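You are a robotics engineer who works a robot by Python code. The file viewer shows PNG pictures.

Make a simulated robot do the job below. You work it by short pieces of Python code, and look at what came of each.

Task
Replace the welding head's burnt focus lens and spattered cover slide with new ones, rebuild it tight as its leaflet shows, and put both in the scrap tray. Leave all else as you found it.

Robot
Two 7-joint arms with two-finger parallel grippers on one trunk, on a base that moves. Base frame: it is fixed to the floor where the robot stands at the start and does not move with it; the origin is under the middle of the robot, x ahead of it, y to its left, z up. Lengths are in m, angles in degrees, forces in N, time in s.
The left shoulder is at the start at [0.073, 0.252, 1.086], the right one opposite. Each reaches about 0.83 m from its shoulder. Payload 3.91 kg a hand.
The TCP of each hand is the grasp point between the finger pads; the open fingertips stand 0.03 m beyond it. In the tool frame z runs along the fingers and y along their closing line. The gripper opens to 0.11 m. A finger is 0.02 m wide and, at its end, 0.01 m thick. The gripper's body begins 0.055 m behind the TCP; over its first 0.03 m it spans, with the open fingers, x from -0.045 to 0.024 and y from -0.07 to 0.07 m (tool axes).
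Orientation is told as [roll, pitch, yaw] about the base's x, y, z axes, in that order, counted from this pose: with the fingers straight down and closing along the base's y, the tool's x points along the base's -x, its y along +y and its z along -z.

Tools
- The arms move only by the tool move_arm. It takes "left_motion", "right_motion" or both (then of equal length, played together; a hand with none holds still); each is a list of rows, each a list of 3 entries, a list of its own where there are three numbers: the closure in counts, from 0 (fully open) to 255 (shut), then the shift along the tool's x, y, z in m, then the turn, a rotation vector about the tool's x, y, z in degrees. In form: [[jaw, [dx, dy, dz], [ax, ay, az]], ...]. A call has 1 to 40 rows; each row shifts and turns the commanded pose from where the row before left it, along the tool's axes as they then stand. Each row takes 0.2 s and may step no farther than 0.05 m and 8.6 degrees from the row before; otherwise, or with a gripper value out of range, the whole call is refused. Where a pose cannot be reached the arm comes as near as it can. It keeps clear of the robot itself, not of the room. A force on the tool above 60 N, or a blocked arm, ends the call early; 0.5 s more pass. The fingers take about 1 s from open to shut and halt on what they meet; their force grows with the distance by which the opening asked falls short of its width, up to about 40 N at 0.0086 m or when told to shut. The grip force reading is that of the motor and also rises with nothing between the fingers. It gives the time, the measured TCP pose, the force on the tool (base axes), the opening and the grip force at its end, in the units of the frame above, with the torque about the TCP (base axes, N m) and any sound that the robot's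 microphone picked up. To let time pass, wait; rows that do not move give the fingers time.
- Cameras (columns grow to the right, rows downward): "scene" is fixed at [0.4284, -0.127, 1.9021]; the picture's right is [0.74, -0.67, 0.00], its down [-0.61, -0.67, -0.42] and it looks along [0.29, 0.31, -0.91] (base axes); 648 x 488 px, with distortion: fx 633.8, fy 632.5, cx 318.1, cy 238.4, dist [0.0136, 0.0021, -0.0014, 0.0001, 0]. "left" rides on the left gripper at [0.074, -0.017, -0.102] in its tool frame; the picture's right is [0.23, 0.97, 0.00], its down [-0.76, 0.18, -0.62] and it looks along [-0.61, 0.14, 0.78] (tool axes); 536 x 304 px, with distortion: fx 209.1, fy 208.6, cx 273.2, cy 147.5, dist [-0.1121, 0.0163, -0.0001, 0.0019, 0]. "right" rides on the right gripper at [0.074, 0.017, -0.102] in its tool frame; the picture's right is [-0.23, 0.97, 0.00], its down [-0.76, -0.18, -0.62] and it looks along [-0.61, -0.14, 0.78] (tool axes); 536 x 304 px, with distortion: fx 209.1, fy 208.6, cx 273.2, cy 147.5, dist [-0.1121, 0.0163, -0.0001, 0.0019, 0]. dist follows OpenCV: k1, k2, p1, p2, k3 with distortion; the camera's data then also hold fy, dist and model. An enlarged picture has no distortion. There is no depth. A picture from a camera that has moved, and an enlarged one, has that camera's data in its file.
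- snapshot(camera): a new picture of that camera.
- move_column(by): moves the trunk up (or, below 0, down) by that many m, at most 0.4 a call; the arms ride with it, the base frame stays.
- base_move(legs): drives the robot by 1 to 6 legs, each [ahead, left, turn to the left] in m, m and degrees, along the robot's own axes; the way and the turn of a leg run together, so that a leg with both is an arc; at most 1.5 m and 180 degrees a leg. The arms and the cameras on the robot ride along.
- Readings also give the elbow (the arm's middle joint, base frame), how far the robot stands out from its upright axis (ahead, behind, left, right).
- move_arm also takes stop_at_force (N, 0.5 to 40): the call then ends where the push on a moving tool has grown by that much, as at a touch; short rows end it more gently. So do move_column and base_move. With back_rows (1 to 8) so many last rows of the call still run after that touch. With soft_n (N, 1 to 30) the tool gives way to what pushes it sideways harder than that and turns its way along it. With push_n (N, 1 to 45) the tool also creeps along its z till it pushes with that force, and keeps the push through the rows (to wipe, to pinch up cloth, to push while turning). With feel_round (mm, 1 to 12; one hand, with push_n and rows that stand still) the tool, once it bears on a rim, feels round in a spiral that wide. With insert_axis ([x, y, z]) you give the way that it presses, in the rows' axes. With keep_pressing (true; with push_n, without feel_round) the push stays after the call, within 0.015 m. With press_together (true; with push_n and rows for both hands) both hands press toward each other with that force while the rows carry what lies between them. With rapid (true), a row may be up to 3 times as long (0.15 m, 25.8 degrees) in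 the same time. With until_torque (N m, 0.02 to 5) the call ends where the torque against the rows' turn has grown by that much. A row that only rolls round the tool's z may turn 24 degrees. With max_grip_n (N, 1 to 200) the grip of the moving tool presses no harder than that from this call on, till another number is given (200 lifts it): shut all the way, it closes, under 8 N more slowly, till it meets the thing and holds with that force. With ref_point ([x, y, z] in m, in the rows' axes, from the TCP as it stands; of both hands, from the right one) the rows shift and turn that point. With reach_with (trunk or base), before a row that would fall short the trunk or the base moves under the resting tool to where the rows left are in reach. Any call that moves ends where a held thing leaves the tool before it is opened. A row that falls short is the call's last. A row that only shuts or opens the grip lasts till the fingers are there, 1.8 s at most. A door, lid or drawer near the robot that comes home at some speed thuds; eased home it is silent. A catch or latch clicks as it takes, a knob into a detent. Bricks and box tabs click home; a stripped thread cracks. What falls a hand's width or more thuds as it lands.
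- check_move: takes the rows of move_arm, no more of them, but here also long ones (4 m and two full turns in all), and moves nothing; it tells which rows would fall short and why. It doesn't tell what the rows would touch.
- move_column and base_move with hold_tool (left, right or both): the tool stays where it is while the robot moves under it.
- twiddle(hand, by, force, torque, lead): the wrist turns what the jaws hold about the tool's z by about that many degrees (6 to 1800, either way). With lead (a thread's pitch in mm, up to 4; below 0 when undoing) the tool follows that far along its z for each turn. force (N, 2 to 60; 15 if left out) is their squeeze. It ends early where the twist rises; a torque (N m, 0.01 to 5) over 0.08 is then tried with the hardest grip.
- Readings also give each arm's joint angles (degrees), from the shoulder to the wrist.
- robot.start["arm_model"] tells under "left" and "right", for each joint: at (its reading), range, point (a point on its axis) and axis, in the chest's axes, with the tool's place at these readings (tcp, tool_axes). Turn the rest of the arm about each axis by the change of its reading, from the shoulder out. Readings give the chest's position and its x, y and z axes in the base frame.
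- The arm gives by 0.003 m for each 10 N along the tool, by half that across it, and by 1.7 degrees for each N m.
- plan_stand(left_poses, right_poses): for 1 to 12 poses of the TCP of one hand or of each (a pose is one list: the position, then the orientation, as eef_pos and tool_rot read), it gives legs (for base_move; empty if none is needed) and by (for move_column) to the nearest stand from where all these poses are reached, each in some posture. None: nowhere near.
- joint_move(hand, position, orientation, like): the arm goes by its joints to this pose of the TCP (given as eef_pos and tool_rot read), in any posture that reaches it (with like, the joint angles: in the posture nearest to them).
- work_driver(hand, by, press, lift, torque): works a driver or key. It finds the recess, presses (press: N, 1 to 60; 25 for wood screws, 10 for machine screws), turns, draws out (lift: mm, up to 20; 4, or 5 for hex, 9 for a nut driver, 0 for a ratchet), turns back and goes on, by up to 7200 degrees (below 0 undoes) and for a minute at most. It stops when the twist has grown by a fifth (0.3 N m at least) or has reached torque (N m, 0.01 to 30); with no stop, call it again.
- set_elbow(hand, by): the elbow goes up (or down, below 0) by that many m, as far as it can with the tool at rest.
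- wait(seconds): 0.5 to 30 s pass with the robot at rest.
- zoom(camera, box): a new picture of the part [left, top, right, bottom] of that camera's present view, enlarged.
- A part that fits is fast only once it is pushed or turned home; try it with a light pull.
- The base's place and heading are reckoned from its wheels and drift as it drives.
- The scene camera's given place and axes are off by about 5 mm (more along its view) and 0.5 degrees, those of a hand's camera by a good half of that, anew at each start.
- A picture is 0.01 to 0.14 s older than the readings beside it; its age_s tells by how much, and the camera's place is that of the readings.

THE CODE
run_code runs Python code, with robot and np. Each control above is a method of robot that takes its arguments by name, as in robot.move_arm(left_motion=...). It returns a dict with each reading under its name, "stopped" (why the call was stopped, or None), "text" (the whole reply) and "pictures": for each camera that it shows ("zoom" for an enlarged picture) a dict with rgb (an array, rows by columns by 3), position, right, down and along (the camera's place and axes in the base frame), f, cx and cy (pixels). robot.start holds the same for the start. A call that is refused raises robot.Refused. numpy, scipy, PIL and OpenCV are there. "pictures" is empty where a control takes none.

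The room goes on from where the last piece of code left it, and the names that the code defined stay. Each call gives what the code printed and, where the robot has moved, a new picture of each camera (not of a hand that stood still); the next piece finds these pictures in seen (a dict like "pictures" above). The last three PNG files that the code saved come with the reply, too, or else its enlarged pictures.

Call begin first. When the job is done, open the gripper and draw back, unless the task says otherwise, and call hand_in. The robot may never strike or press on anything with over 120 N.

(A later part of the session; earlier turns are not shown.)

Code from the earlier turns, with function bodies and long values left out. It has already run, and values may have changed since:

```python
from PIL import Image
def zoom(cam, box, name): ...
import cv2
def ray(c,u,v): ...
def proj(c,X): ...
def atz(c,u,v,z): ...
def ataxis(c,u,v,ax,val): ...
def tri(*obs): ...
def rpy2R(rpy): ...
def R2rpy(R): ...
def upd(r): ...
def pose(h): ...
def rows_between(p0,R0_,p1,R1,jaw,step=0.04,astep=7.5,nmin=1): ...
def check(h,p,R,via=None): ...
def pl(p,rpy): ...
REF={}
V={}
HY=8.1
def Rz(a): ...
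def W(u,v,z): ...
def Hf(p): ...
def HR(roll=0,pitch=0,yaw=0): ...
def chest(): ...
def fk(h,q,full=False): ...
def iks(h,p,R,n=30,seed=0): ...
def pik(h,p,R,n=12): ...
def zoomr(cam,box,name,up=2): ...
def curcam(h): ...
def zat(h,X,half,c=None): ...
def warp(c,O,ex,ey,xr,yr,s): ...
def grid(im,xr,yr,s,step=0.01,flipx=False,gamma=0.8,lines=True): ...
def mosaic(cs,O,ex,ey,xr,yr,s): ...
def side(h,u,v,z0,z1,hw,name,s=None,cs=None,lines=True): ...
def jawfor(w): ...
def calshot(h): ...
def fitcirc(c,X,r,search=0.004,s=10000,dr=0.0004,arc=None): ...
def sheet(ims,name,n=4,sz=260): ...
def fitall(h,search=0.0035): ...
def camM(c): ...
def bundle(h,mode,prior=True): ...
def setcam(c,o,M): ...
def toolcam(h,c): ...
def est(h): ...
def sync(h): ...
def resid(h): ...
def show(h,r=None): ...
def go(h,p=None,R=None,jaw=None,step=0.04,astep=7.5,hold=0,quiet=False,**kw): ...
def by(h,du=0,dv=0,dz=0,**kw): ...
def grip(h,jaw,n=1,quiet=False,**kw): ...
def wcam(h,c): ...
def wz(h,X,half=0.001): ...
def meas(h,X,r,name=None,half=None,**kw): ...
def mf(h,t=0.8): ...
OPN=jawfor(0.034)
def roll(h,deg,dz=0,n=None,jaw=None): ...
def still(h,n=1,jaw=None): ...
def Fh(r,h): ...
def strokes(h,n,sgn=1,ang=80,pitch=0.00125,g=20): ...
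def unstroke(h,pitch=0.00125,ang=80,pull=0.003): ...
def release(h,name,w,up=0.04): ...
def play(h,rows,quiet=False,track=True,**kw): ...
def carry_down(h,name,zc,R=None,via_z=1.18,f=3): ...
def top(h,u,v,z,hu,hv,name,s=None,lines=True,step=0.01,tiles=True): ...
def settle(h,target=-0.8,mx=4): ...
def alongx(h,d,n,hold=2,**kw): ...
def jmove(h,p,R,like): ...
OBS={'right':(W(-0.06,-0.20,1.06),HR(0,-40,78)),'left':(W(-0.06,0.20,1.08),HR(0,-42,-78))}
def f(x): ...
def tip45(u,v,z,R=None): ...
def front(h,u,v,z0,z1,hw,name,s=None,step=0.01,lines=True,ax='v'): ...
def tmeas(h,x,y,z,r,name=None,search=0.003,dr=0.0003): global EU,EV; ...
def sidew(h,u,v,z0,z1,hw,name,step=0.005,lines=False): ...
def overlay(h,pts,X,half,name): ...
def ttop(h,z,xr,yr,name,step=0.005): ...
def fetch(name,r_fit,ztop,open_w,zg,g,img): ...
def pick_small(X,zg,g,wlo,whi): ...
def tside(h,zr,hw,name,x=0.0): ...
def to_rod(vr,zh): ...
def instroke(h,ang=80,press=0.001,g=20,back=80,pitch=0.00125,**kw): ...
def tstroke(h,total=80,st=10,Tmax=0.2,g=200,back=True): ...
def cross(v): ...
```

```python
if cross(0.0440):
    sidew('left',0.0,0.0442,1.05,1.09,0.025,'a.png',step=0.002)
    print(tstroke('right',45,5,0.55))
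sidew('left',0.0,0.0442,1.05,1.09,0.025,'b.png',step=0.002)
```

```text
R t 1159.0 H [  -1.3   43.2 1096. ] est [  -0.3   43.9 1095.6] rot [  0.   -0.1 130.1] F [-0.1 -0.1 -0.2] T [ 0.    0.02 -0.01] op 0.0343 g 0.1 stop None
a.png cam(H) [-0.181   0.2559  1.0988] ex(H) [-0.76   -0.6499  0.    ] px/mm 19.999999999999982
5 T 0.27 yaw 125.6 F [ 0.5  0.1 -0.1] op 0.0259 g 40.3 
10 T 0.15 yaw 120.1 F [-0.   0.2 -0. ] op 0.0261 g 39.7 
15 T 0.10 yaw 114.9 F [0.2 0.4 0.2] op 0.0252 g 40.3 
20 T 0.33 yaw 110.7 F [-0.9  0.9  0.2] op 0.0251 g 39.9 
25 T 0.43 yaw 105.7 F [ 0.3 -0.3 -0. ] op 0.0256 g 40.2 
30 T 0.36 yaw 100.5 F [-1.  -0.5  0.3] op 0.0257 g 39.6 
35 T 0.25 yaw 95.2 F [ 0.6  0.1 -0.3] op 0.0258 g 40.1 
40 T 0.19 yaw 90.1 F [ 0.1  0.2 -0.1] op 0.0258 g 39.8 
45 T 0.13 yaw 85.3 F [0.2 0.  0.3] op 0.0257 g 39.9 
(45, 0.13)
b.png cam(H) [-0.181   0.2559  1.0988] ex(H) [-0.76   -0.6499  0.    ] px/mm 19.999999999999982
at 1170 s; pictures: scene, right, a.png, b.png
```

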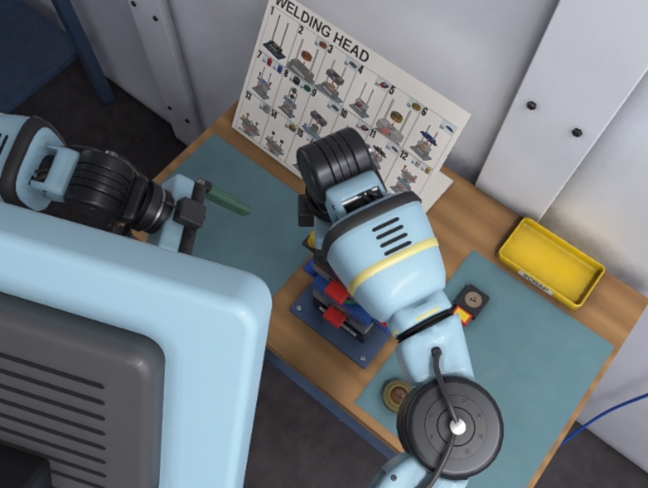

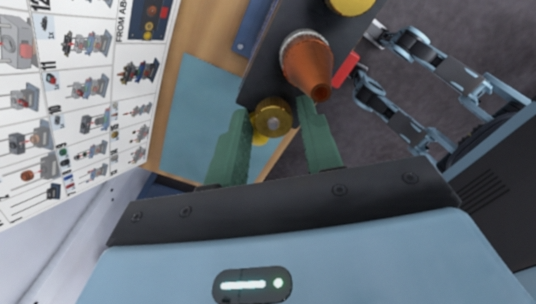

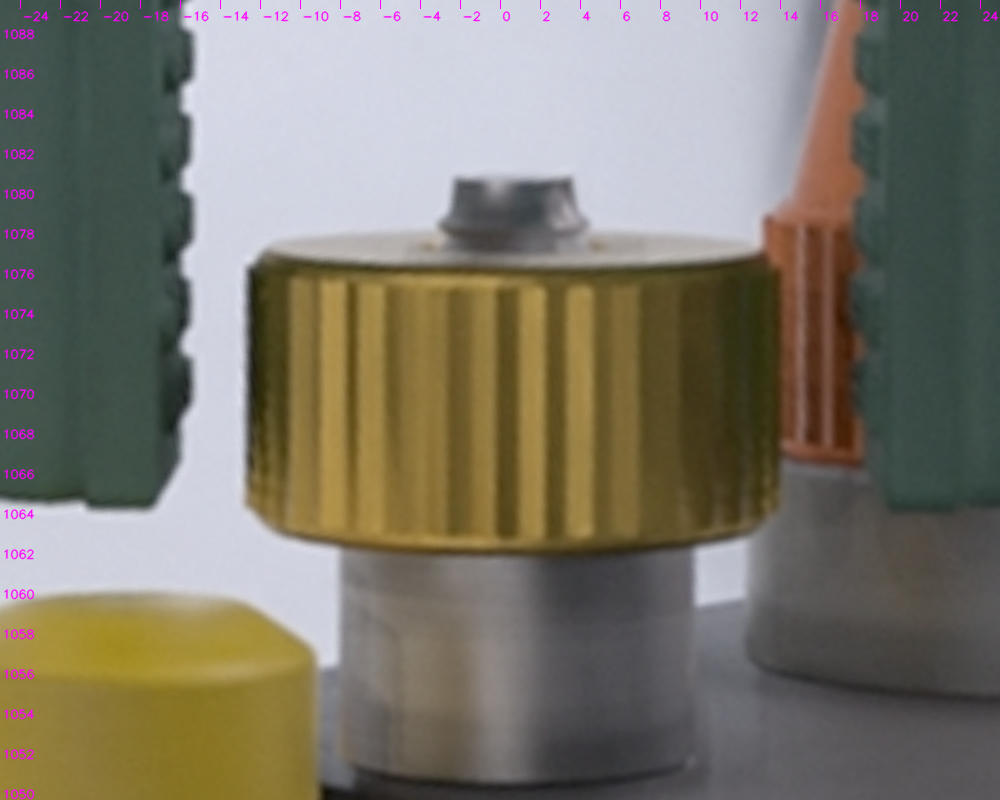

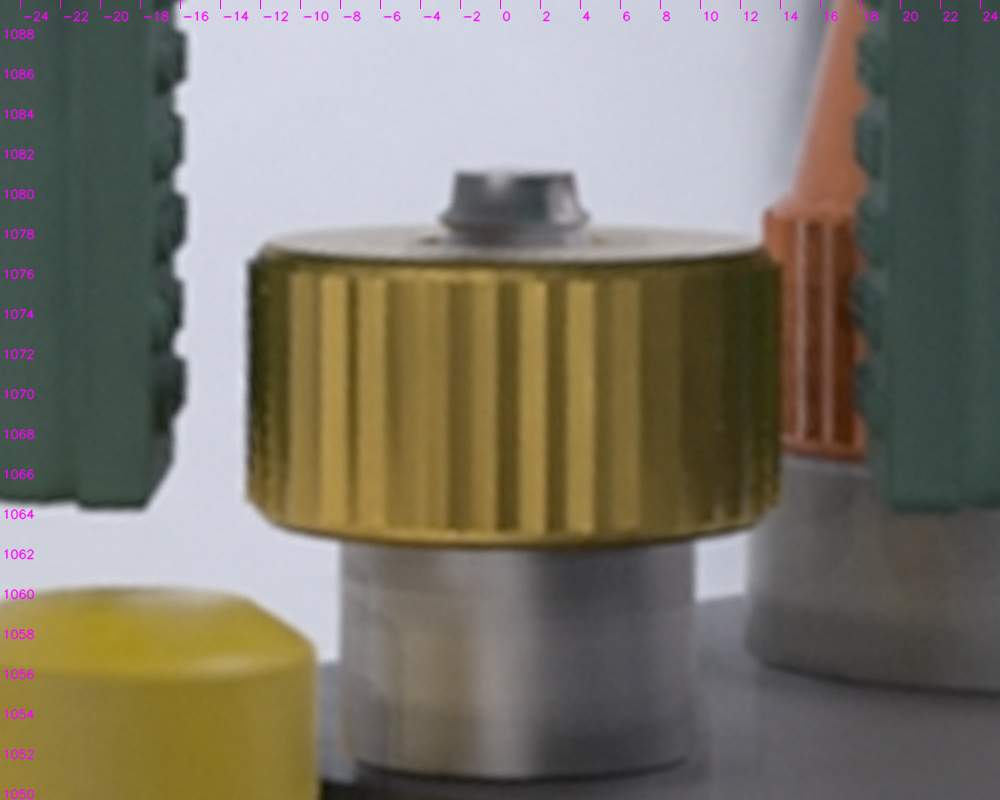

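```python
h='right'
def holdtest(yaw0):
    go(h,None,HR(0,0,yaw0),jaw=OPN,astep=8,quiet=True)
    r=play(h,still(h,3,255),quiet=True,track=False,max_grip_n=200); print('closed',r['right_opening'],r['right_ft_torque'][2])
    a=0
    for i in range(5):
        r=play(h,roll(h,1.0,jaw=255)+still(h,4,255),quiet=True,track=False); a+=1
        T=r['right_ft_torque'][2]; print('undo',a,T,r['right_opening'])
        if T<-0.24: break
    b=0
    for i in range(a+8):
        r=play(h,roll(h,-1.5,jaw=255)+still(h,3,255),quiet=True,track=False); b+=1.5
        T=r['right_ft_torque'][2]; print('tighten',a-b,T,r['right_opening'])
    play(h,still(h,2,OPN),quiet=True)
holdtest(113.5)
go(h,None,HR(0,0,130),jaw=OPN,astep=8,quiet=True)
sidew('left',0.0,0.0442,1.05,1.09,0.025,'b.png',step=0.002)
```

```text
closed 0.0254 -0.07
undo 1 -0.07 0.0254
undo 2 -0.12 0.0254
undo 3 -0.07 0.0254
undo 4 -0.09 0.0254
undo 5 -0.09 0.0254
tighten 3.5 0.2 0.0254
tighten 2.0 0.23 0.0254
tighten 0.5 0.12 0.0254
tighten -1.0 0.18 0.0254
tighten -2.5 0.32 0.0254
tighten -4.0 0.4 0.0254
tighten -5.5 0.5 0.0254
tighten -7.0 0.55 0.0255
tighten -8.5 0.43 0.0256
tighten -10.0 0.43 0.0256
tighten -11.5 0.39 0.0257
tighten -13.0 0.38 0.0258
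tighten -14.5 0.4 0.0259
b.png cam(H) [-0.181   0.2559  1.0988] ex(H) [-0.76   -0.6499  0.    ] px/mm 19.999999999999982
at 1191 s; pictures: scene, b.png
```

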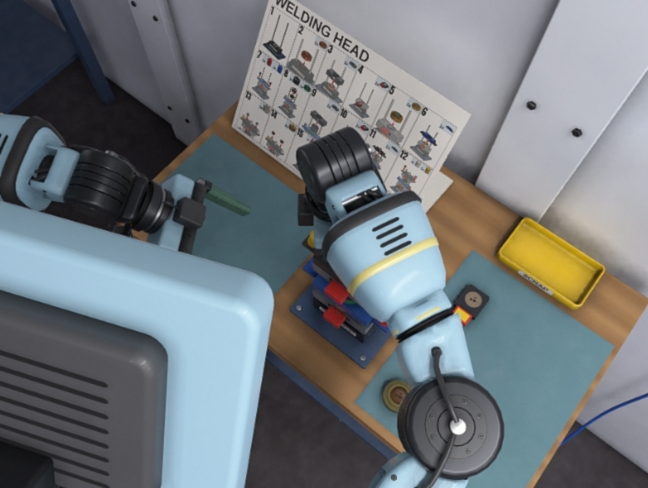

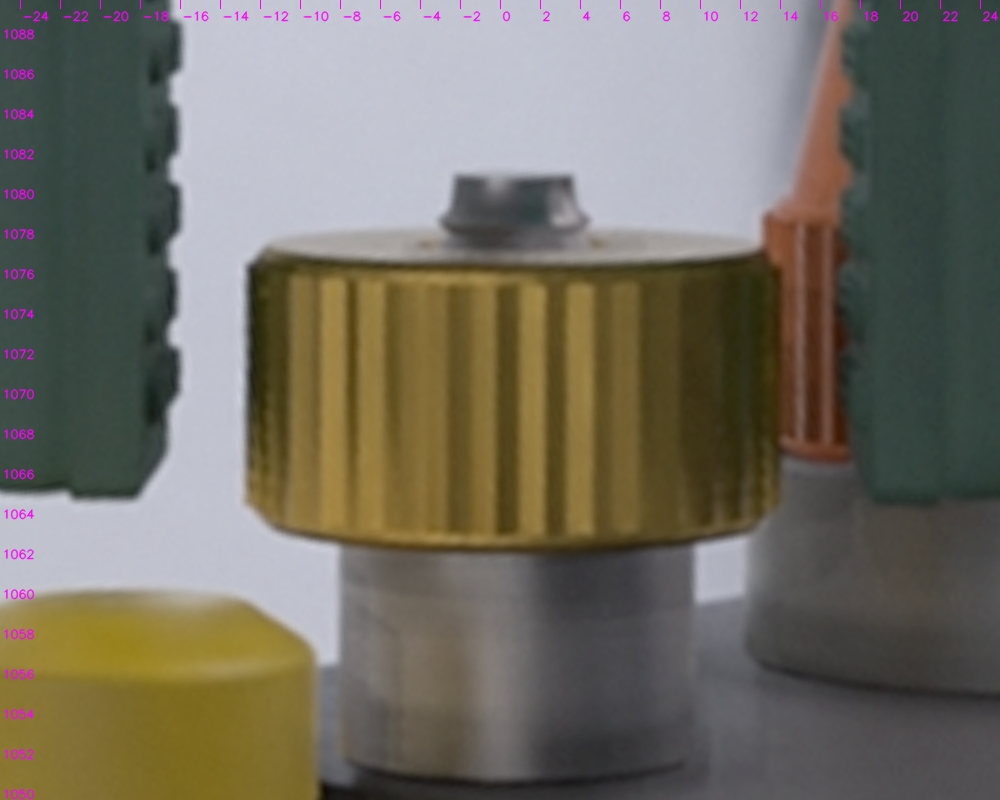

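```python
go(h,None,HR(0,0,90),jaw=OPN,astep=8,quiet=True)
by(h,dz=0.075,step=0.02,quiet=True)
go(h,W(-0.02,-0.20,1.17),HR(0,0,90),step=0.04)
def desc(v,d=0):
    if isinstance(v,dict): return {k:desc(x,d+1) for k,x in list(v.items())[:12]} if d<1 else ('dict',list(v.keys())[:8])
    if isinstance(v,list): return ['list',len(v),desc(v[0],d+1) if v else None]
    if isinstance(v,np.ndarray): return v.shape
    return type(v).__name__
for k in ['P','REF','V','F','FE','FT','ims','EXT','FZ','obs','FZL','CAL','c','z','a']:
    print(k,desc(globals()[k]))
zn=zoom('scene',[300,220,408,301],'a.png')
```

```text
R t 1195.5 H [ -19.  -199.3 1168.7] est [ -19.8 -199.8 1168.7] rot [-0.1 -0.1 89.9] F [ 0.6 -0.3  0.6] T [-0.02  0.01 -0.02] op 0.0338 g 0.0 stop None
P {'scene': ('dict', ['position', 'right', 'down', 'along', 'f', 'cx', 'cy', 'fy']), 'right': ('dict', ['position', 'right', 'down', 'along', 'f', 'cx', 'cy', 'fy']), 'left': ('dict', ['position', 'right', 'down', 'along', 'f', 'cx', 'cy', 'fy'])}
REF {'top': ('dict', ['position', 'right', 'down', 'along', 'f', 'cx', 'cy', 'age_s']), 'bot': ('dict', ['position', 'right', 'down', 'along', 'f', 'cx', 'cy', 'age_s']), 'tray': ('dict', ['position', 'right', 'down', 'along', 'f', 'cx', 'cy', 'age_s'])}
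V {'r0': ('dict', ['position', 'right', 'down', 'along', 'f', 'cx', 'cy', 'age_s']), 'l0': ('dict', ['position', 'right', 'down', 'along', 'f', 'cx', 'cy', 'age_s']), 'side_hi': ['list', 6, ('dict', ['position', 'right', 'down', 'along', 'f', 'cx', 'cy', 'fy'])], 'side_lo': ['list', 6, ('dict', ['position', 'right', 'down', 'along', 'f', 'cx', 'cy', 'fy'])], 'topplate': ['list', 2, ('dict', ['position', 'right', 'down', 'along', 'f', 'cx', 'cy', 'fy'])], 'top_held': ('dict', ['position', 'right', 'down', 'along', 'f', 'cx', 'cy', 'age_s']), 'blk': ['list', 12, ('dict', ['position', 'right', 'down', 'along', 'f', 'cx', 'cy', 'fy'])], 'handle': ['list', 6, ('dict', ['position', 'right', 'down', 'along', 'f', 'cx', 'cy', 'fy'])], 'slide_in': ('dict', ['position', 'right', 'down', 'along', 'f', 'cx', 'cy', 'age_s']), 'slide_out_side': ['list', 4, ('dict', ['position', 'right', 'down', 'along', 'f', 'cx', 'cy', 'fy'])], 'slide_out': ('dict', ['position', 'right', 'down', 'along', 'f', 'cx', 'cy', 'age_s']), 'blk2': ['list', 10, ('dict', ['position', 'right', 'down', 'along', 'f', 'cx', 'cy', 'fy'])]}
F {0.11: ('dict', ['c', 'open', 'pose']), 0.07: ('dict', ['c', 'open', 'pose']), 0.03: ('dict', ['c', 'open', 'pose'])}
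FE {'rodR': (3,), 'rodL': (3,), 'noz': (3,)}
FT {'rodR': 'tuple', 'rodL': 'tuple', 'noz': 'tuple'}
ims ['list', 24, (362, 362, 3)]
EXT {'right': ['list', 2, (3,)], 'left': ['list', 2, (3,)]}
FZ {0.11: ['list', 3, 'float'], 0.02: ['list', 3, 'float']}
obs ['list', 7, 'tuple']
FZL {0.11: ['list', 3, 'float'], 0.02: ['list', 3, 'float']}
CAL {'right': ['list', 8, ('dict', ['pose', 'c', 'z', 'fit'])], 'left': ['list', 0, None]}
c {'position': (3,), 'right': (3,), 'down': (3,), 'along': (3,), 'f': 'float', 'cx': 'float', 'cy': 'float', 'fy': 'float', 'dist': (5,), 'model': 'str', 'age_s': 'float', 'rgb': (304, 536, 3)}
z {'position': (3,), 'right': (3,), 'down': (3,), 'along': (3,), 'f': 'float', 'cx': 'float', 'cy': 'float', 'age_s': 'float', 'rgb': (306, 536, 3)}
a {'position': (3,), 'right': (3,), 'down': (3,), 'along': (3,), 'f': 'float', 'cx': 'float', 'cy': 'float', 'age_s': 'float', 'rgb': (306, 536, 3)}
at 1195 s; pictures: scene, right, a.png
```

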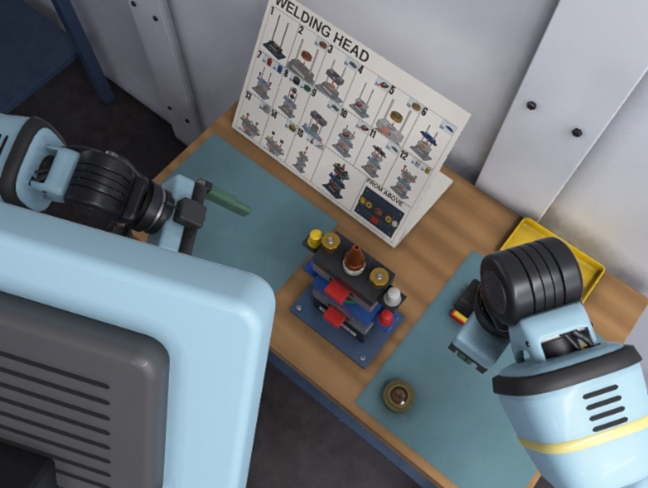

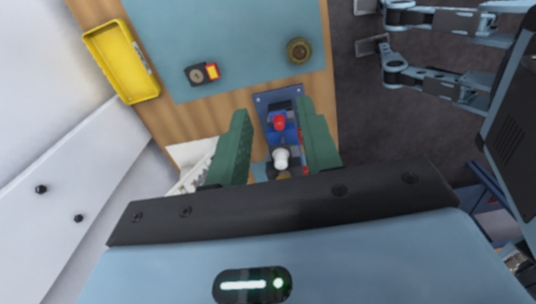

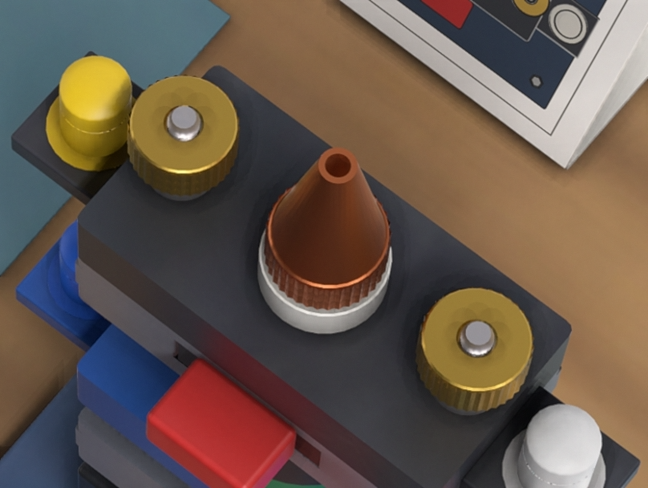

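```python
A=REF['top']['rgb']; B=zn['rgb']; print(A.shape,B.shape,REF['top']['cx'],zn['cx'],REF['top']['cy'],zn['cy'])
def crop(im,x,y,w=70,s=4): return cv2.resize(im[y-w:y+w,x-w:x+w],None,fx=s,fy=s,interpolation=cv2.INTER_CUBIC)
rows=[np.hstack([crop(im,183,135),crop(im,476,350)]) for im in (A,B)]
Image.fromarray(np.vstack(rows)).save('a.png')
d=np.clip(128+3*(cv2.GaussianBlur(B.astype(np.float32),(0,0),0.7)-cv2.GaussianBlur(A.astype(np.float32),(0,0),0.7)),0,255).astype(np.uint8)
Image.fromarray(cv2.resize(d,None,fx=1.6,fy=1.6)).save('b.png')
print([ (k,[np.round(Hf(c['position']),3).tolist() for c in v][:1]) for k,v in V.items() if isinstance(v,list)])
hi=V['side_hi']
Image.fromarray(np.vstack([np.hstack([cv2.resize(c['rgb'],(536,304)) for c in hi[i:i+2]]) for i in (0,2,4)])).save('c.png')
```

```text
(488, 648, 3) (488, 648, 3) 108.6 108.6 110.9 110.9
[('side_hi', [[-0.138, 0.298, 1.113]]), ('side_lo', [[-0.138, 0.298, 1.113]]), ('topplate', [[0.017, 0.074, 1.253]]), ('blk', [[-0.044, 0.017, 1.253]]), ('handle', [[-0.117, 0.017, 1.178]]), ('slide_out_side', [[-0.137, 0.299, 1.113]]), ('blk2', [[0.016, 0.075, 1.223]]), ('sp_in_front', [[-0.141, -0.019, 1.022]]), ('newslide0', [[-0.079, 0.195, 1.018]]), ('mat2', [[-0.146, 0.227, 1.05]]), ('blk3', [[0.107, -0.359, 1.033]]), ('newslide1', [[-0.061, 0.367, 1.001]]), ('ns_held', [[-0.641, -0.025, -0.102]]), ('top3', [[0.001, -0.349, 1.053]]), ('tp_held', [[-0.635, 0.01, -0.103]])]
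at 1195 s; pictures: a.png, b.png, c.png
```

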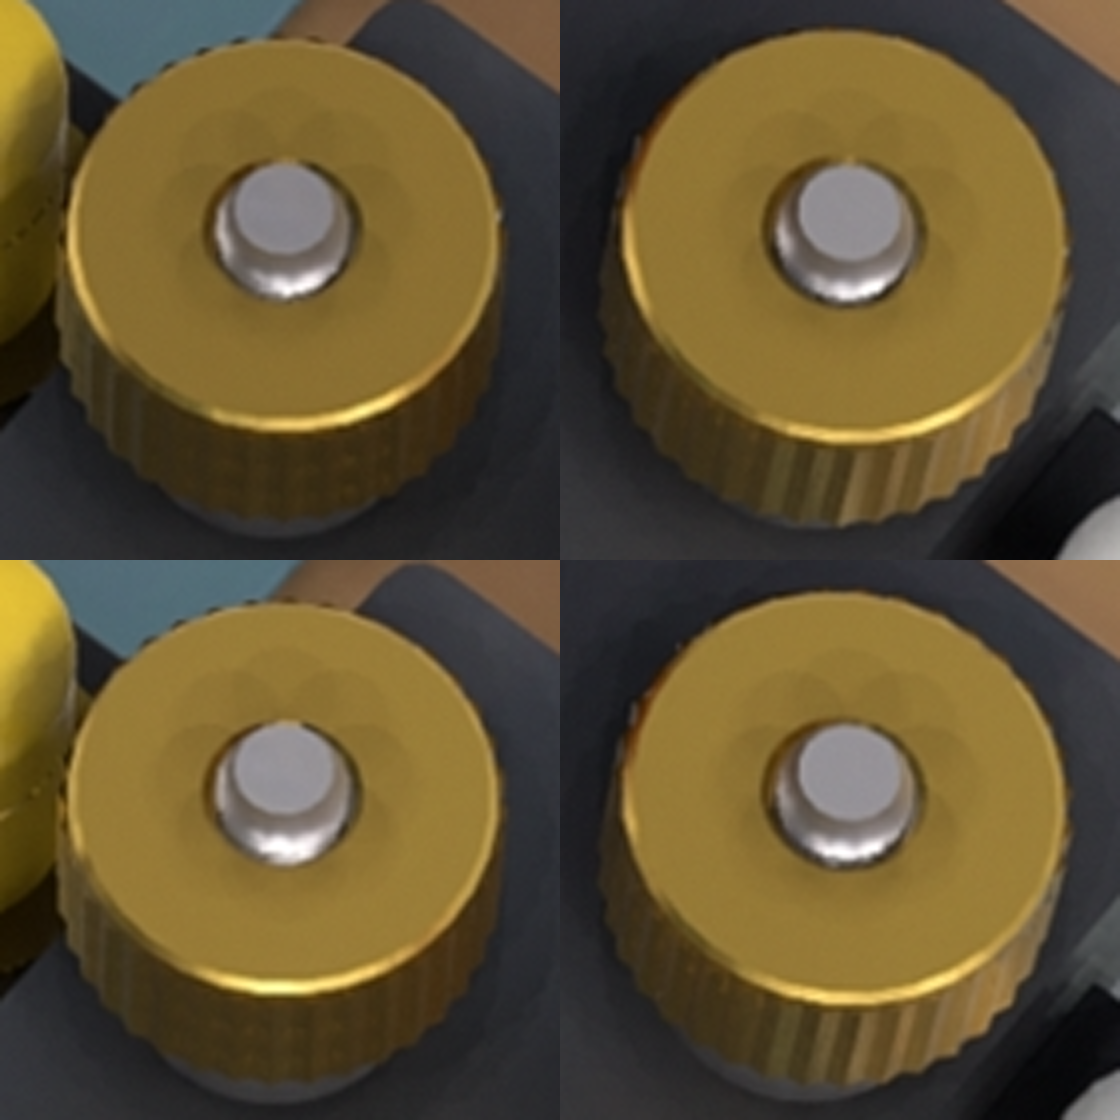

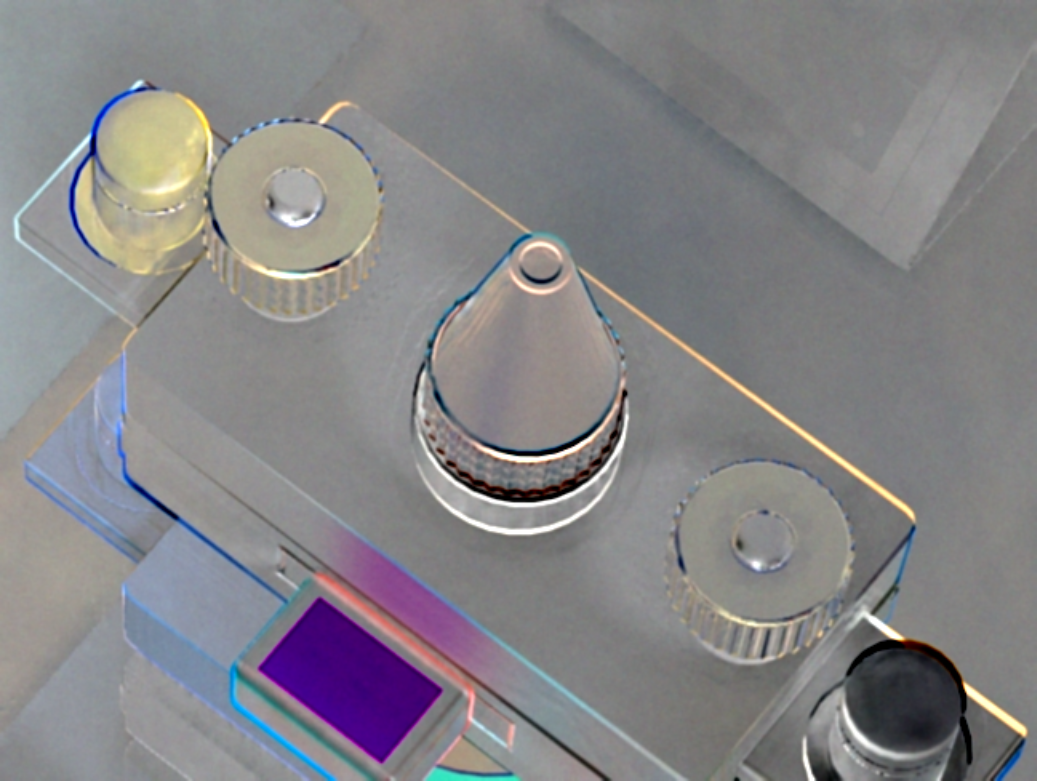

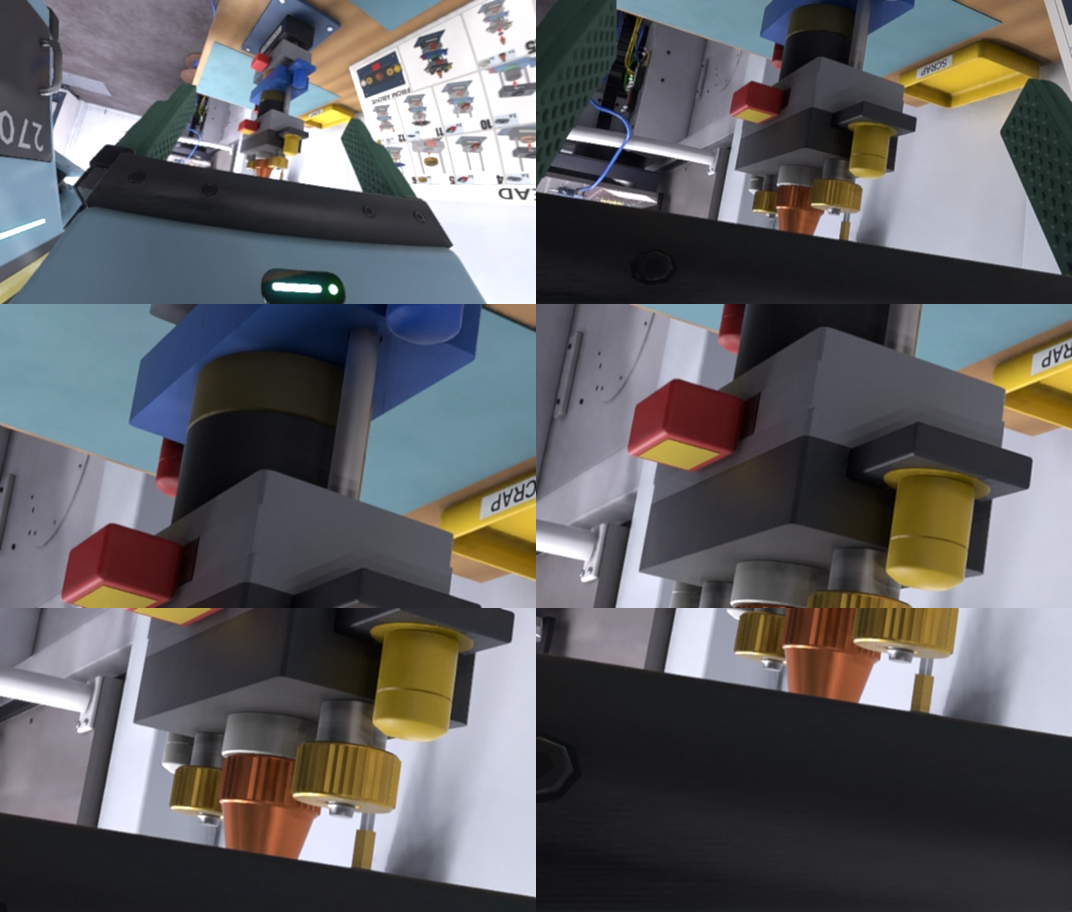

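```python
from scipy import ndimage as ndi, optimize as opt
def reg(A,B,mask,sig=0.8):
    a=cv2.GaussianBlur(A.astype(np.float32),(0,0),sig); b=cv2.GaussianBlur(B.astype(np.float32),(0,0),sig)
    yy,xx=np.nonzero(mask)
    def f(p):
        out=[]
        for ch in range(3):
            bb=ndi.map_coordinates(b[...,ch],[yy+p[1],xx+p[0]],order=3,prefilter=False); aa=ndi.map_coordinates(a[...,ch],[yy,xx],order=3,prefilter=False)
            M=np.c_[aa,np.ones_like(aa)]; k=np.linalg.lstsq(M,bb,rcond=None)[0]; out.append(bb-M@k)
        return np.concatenate(out)
    return opt.least_squares(f,[0.1,0.1],diff_step=None,x_scale=1,loss='soft_l1',f_scale=4,jac=lambda p:np.stack([(f(p+d)-f(p-d))/0.1 for d in (np.array([.05,0]),np.array([0,.05]))],1)).x
Y,X=np.mgrid[:488,:648]
def ring(x,y,r0,r1,a0=-180,a1=180,k=0.91):
    rr=np.hypot(X-x,(Y-y)/k); an=np.degrees(np.arctan2(Y-y,X-x)); return (rr>=r0)&(rr<=r1)&(an>=a0)&(an<=a1)
for nm,(x,y),(tx,ty),v in [('L',(184,124),(184,117),0.0442),('R',(477,339),(478,333),-0.0445)]:
    dz=(proj(zn,W(0,v,1.076))-proj(zn,W(0,v,1.077)))
    s1=reg(A,B,ring(x,y,46,56,30,150)); s2=reg(A,B,ring(tx,ty,0,14)); s3=reg(A,B,ring(x,y,48,58,-140,-40))
    print(nm,'px per mm down',dz,'rim front',s1,'rim back',s3,'rod tip',s2)
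m=np.zeros((488,648),bool); m[20:150,440:640]=1; print('leaflet',reg(A,B,m))
for nm,mk in [('nozzle tip',ring(338,165,0,22)),('ring',ring(327,265,55,75,30,150)),('ycap',ring(95,90,25,45,-180,-30)),('wcap',ring(562,440,25,48,-150,0))]: print(nm,reg(A,B,mk))
```

```text
L px per mm down [-0.0756  1.747 ] rim front [-0.5882  0.8103] rim back [0.4739 1.1031] rod tip [ 0.0544 -0.0147]
R px per mm down [-0.3813  1.5686] rim front [-0.2034  0.4984] rim back [-0.334   0.2965] rod tip [ 0.0049 -0.0162]
leaflet [-0.0193 -0.0229]
nozzle tip [0.0156 2.3012]
ring [-0.0498  2.2596]
ycap [2.0739 0.7058]
wcap [-1.2074  4.1631]
at 1195 s; pictures: none, as the robot has not moved
```

```python
c0=V['side_hi'][0]; c1=wcam('left',curcam('left'))
Rc=lambda c:np.stack([c['right'],c['down'],c['along']],1)
p1,R1=pose('left')
Rt=Rc(c0)@Rc(c1).T@R1; pt=c0['position']+Rc(c0)@Rc(c1).T@(p1-c1['position'])
e=R2rpy(Rt); print(Hf(pt),e-[0,0,HY], Hf(p1),R2rpy(R1)-[0,0,HY])
def rect(cs,u,v,z0,z1,hw,s):
    c=cs[0]; O=W(u,v,0); d=O-c['position']; d[2]=0; d/=np.linalg.norm(d); ex=np.array([d[1],-d[0],0])
    im=mosaic(cs,O,ex,[0,0,1],(-hw,hw),(z0,z1),s); return im
im=rect(V['side_hi'],0,0.0442,0.93,1.09,0.06,6000)
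Image.fromarray(grid(im,(-0.06,0.06),(0.93,1.09),6000,lines=False,step=0.01)).save('a.png')
```

```text
[-0.0849  0.1884  1.0798] [ -0.3422 -39.948  -71.86  ] [-0.101   0.1597  1.0839] [ -0.3 -48.4 -57.8]
at 1195 s; pictures: a.png
```

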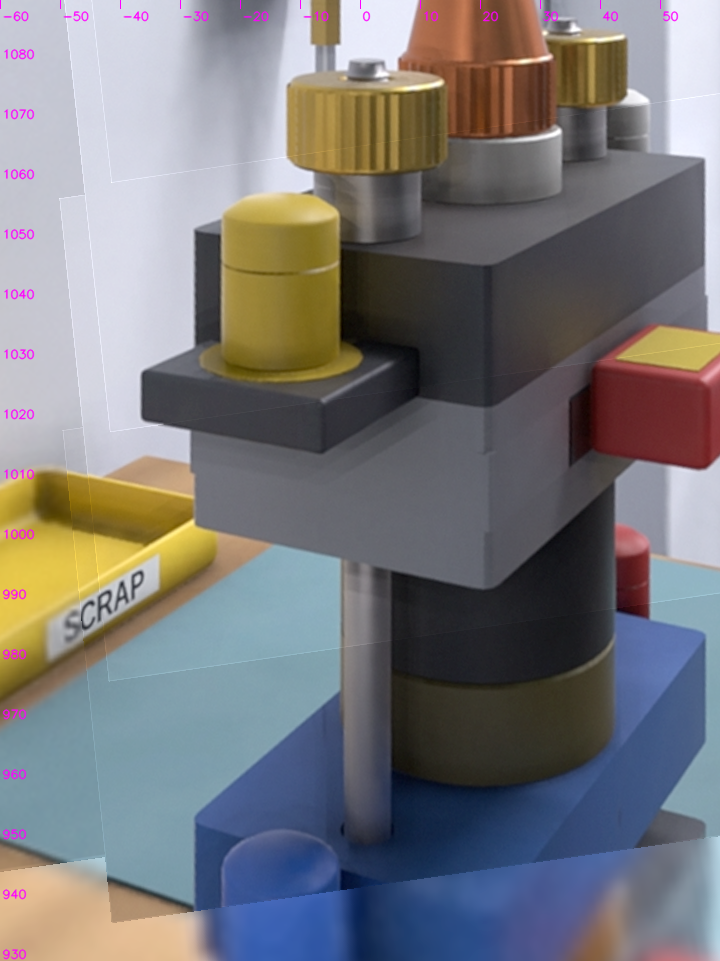

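```python
go('left',W(-0.0849,0.1884,1.0813),HR(0,-40,-72),step=0.02,astep=5,hold=2)
cs=sidew('left',0.0,0.0442,0.93,1.09,0.06,'c.png',step=0.01)
im2=rect(cs,0,0.0442,0.93,1.09,0.06,6000)
Image.fromarray(np.hstack([im,im2])).save('a.png')
a1=rect(V['side_hi'],0,0.0442,1.04,1.09,0.035,10000); a2=rect(cs,0,0.0442,1.04,1.09,0.035,10000)
Image.fromarray(np.vstack([a1,a2])).save('b.png')
```

```text
L t 1196.7 H [ -85.8  187.4 1079.3] est [ -85.1  188.3 1081.2] rot [ -0.5 -40.4 -71.7] F [0.4 0.1 0.2] T [-0.03  0.02 -0.01] op 0.1102 g 0.1 stop None
c.png cam(H) [-0.1394  0.2977  1.1124] ex(H) [-0.8762 -0.4819  0.    ] px/mm 4.999999999999999
at 1197 s; pictures: scene, left, c.png, a.png, b.png
```

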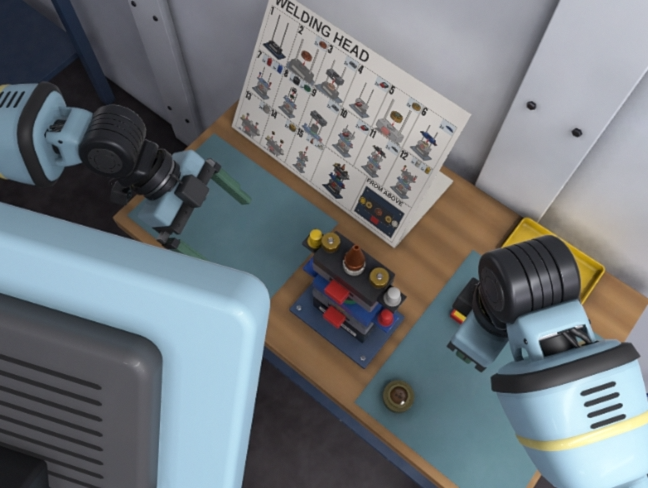

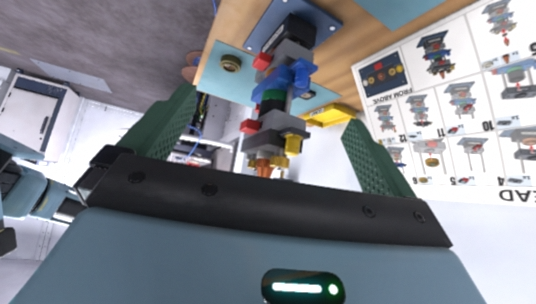

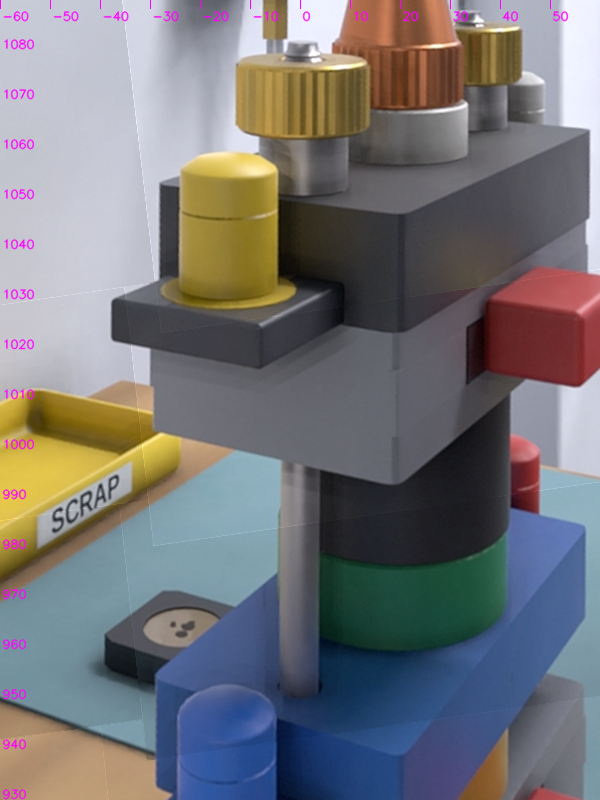

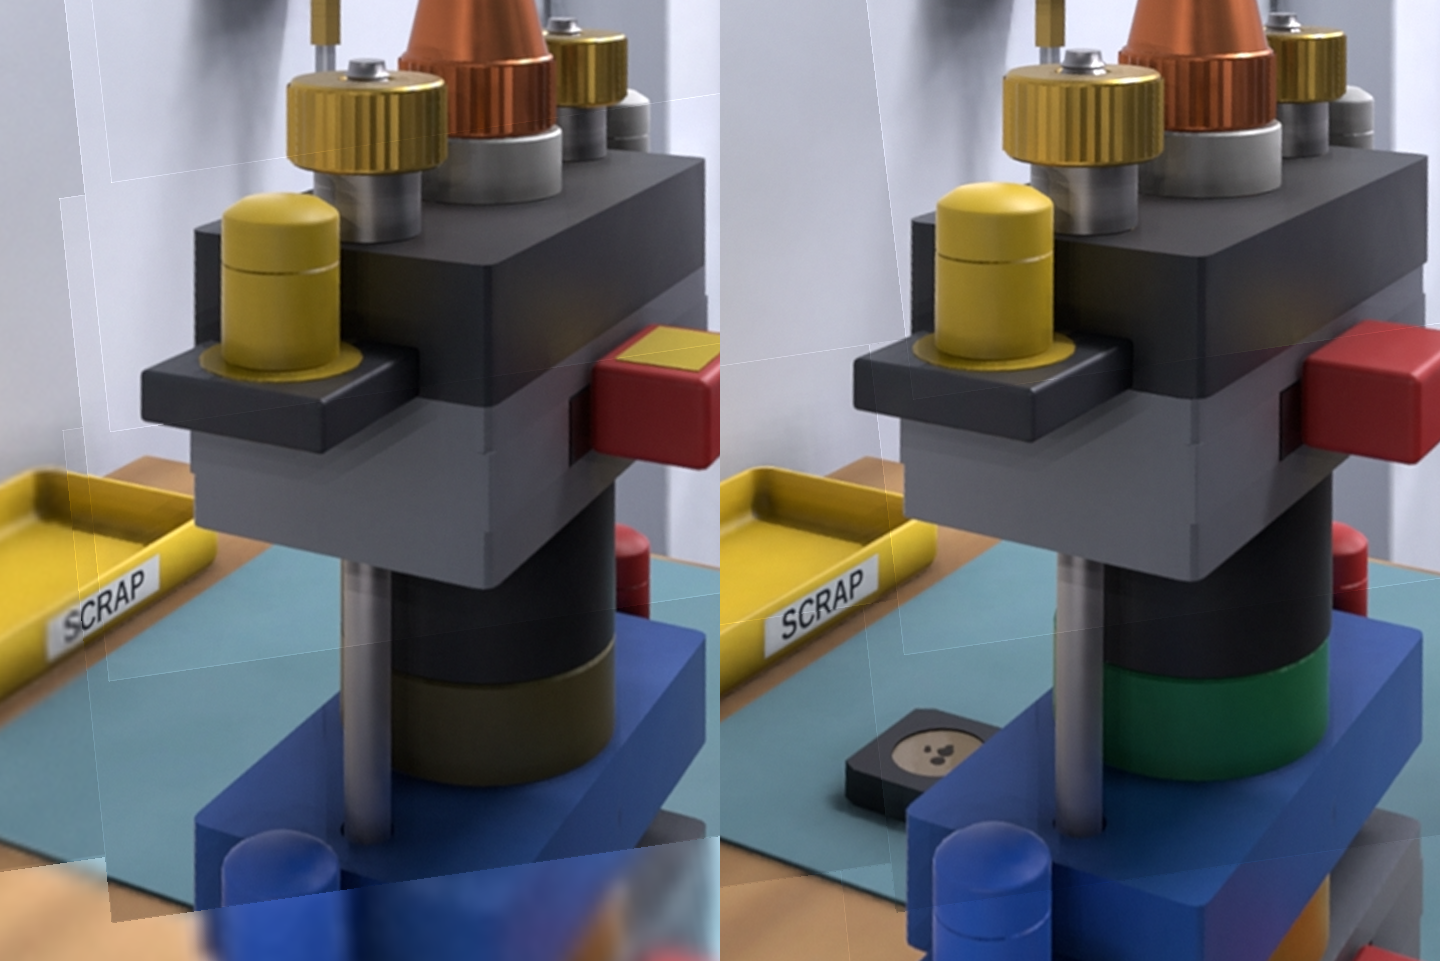

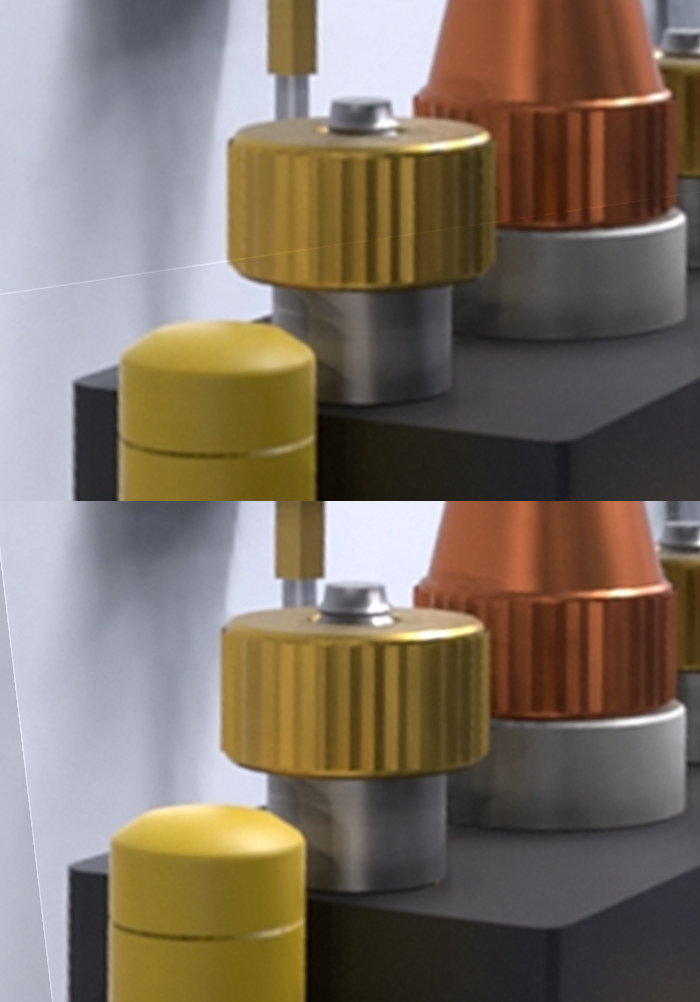

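```python
go('left',*OBS['left'],step=0.02,astep=5,quiet=True)
h='right'
go(h,W(0,-0.0445,1.168),HR(0,0,98),jaw=OPN,step=0.04,quiet=True)
go(h,W(0,-0.0445,1.125),HR(0,0,98),step=0.015,hold=1,quiet=True)
r=go(h,W(0,-0.0445,1.0895),HR(0,0,98),step=0.006,hold=1)
sidew('left',0.0,-0.0445,1.04,1.09,0.03,'a.png',step=0.002)
if not r['stopped']:
    r=play(h,still(h,3,255),quiet=True,track=False,max_grip_n=200); print('closed',r['right_opening'],r['right_ft_torque'][2],Fh(r,h))
    b=0; best=0
    for i in range(10):
        r=play(h,roll(h,-1.5,jaw=255)+still(h,4,255),quiet=True,track=False); b+=1.5
        T=r['right_ft_torque'][2]; print('tighten',b,T,r['right_opening']); best=max(best,T)
        if T>0.58 or (best>0.4 and T<best-0.08): break
    play(h,still(h,2,OPN),quiet=True); show(h)
sidew('left',0.0,-0.0445,1.04,1.09,0.03,'b.png',step=0.002)
```

```text
R t 1202.1 H [  -1.   -44.7 1090.7] est [  -0.1  -44.3 1089.5] rot [-0.2 -0.2 98. ] F [-0.2  0.3  0.4] T [-0.01 -0.02  0.01] op 0.0338 g 0.0 stop None
a.png cam(H) [-0.181   0.2557  1.0985] ex(H) [-0.8563 -0.5164  0.    ] px/mm 15.999999999999986
closed 0.0252 -0.02 [ 0.6661 -0.0039 -0.35  ]
tighten 1.5 0.33 0.0252
tighten 3.0 0.4 0.0252
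tighten 4.5 0.44 0.0252
tighten 6.0 0.53 0.0253
tighten 7.5 0.45 0.0257
tighten 9.0 0.45 0.0259
tighten 10.5 0.44 0.026
R t 1211.6 H [  -0.9  -45.  1090.7] est [  -0.2  -44.4 1089.7] rot [-0.1  0.  87.3] F [-0.2  0.   0.5] T [-0.03 -0.02 -0.01] op 0.0335 g 0.1 stop None
b.png cam(H) [-0.181   0.2557  1.0985] ex(H) [-0.8563 -0.5164  0.    ] px/mm 15.999999999999986
at 1212 s; pictures: scene, right, left, a.png, b.png
```

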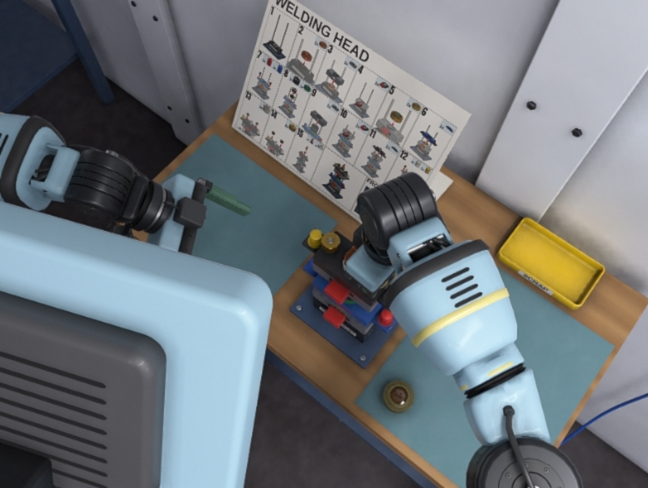

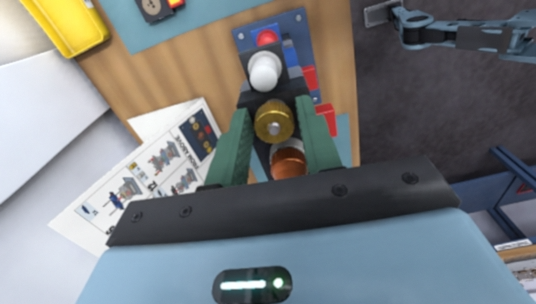

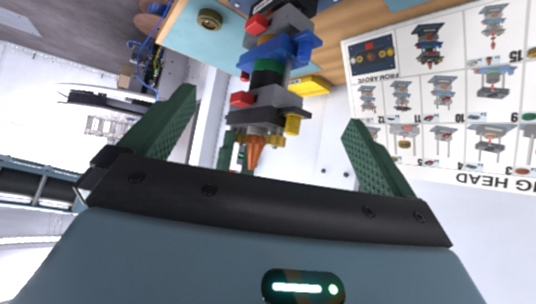

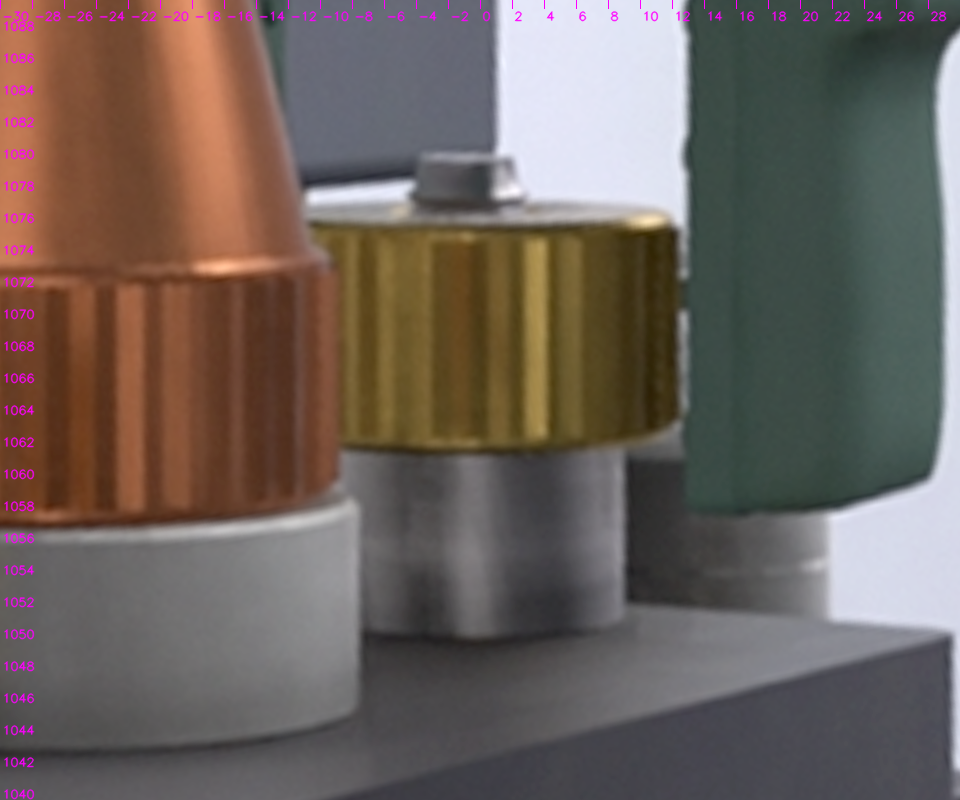

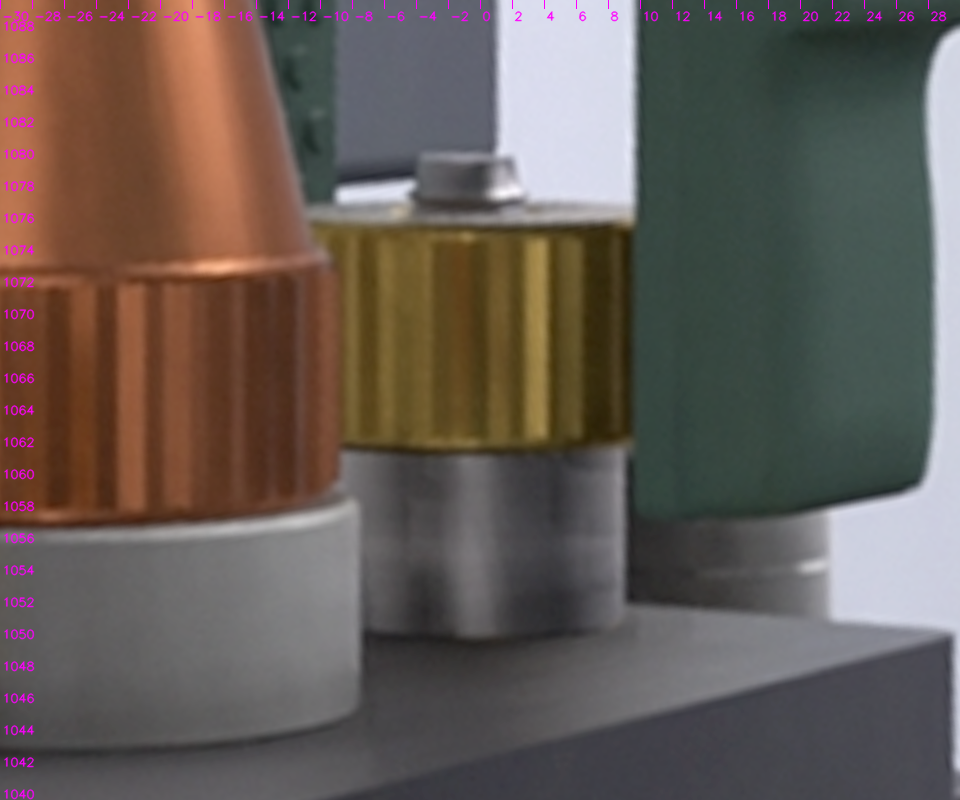

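```python
by(h,dz=0.0058,step=0.003,quiet=True)
go(h,None,HR(0,0,68),jaw=OPN,astep=8,quiet=True)
def ustroke(total,steps):
    r=play(h,still(h,3,255),quiet=True,track=False,max_grip_n=200); print('closed',r['right_opening'],r['right_ft_torque'][2]); a=0
    for st in steps:
        r=play(h,roll(h,st,jaw=255)+still(h,3,255),quiet=True,track=False); a+=st
        print(a,'T',r['right_ft_torque'][2],r['right_opening'],r['stopped'] or '')
        if r['stopped']: return a
    return a
a=ustroke(60,[1.5,1.5,2,5,10,10,10,20])
play(h,still(h,2,OPN)+roll(h,-78,jaw=OPN),quiet=True)
a=ustroke(80,[20,20,20,20])
play(h,still(h,2,OPN),quiet=True)
sidew('left',0.0,-0.0445,1.04,1.09,0.03,'b.png',step=0.002)
```

```text
closed 0.0253 0.0
1.5 T -0.04 0.0253 
3.0 T -0.07 0.0253 
5.0 T -0.1 0.0253 
10.0 T -0.13 0.0253 
20.0 T -0.13 0.0253 
30.0 T -0.14 0.0253 
40.0 T -0.09 0.0253 
60.0 T -0.12 0.0253 
closed 0.0259 -0.03
20 T -0.11 0.0259 
40 T -0.07 0.0259 
60 T -0.07 0.0259 
80 T -0.06 0.0259 
b.png cam(H) [-0.181   0.2557  1.0985] ex(H) [-0.8563 -0.5164  0.    ] px/mm 15.999999999999986
at 1232 s; pictures: scene, right, b.png
```

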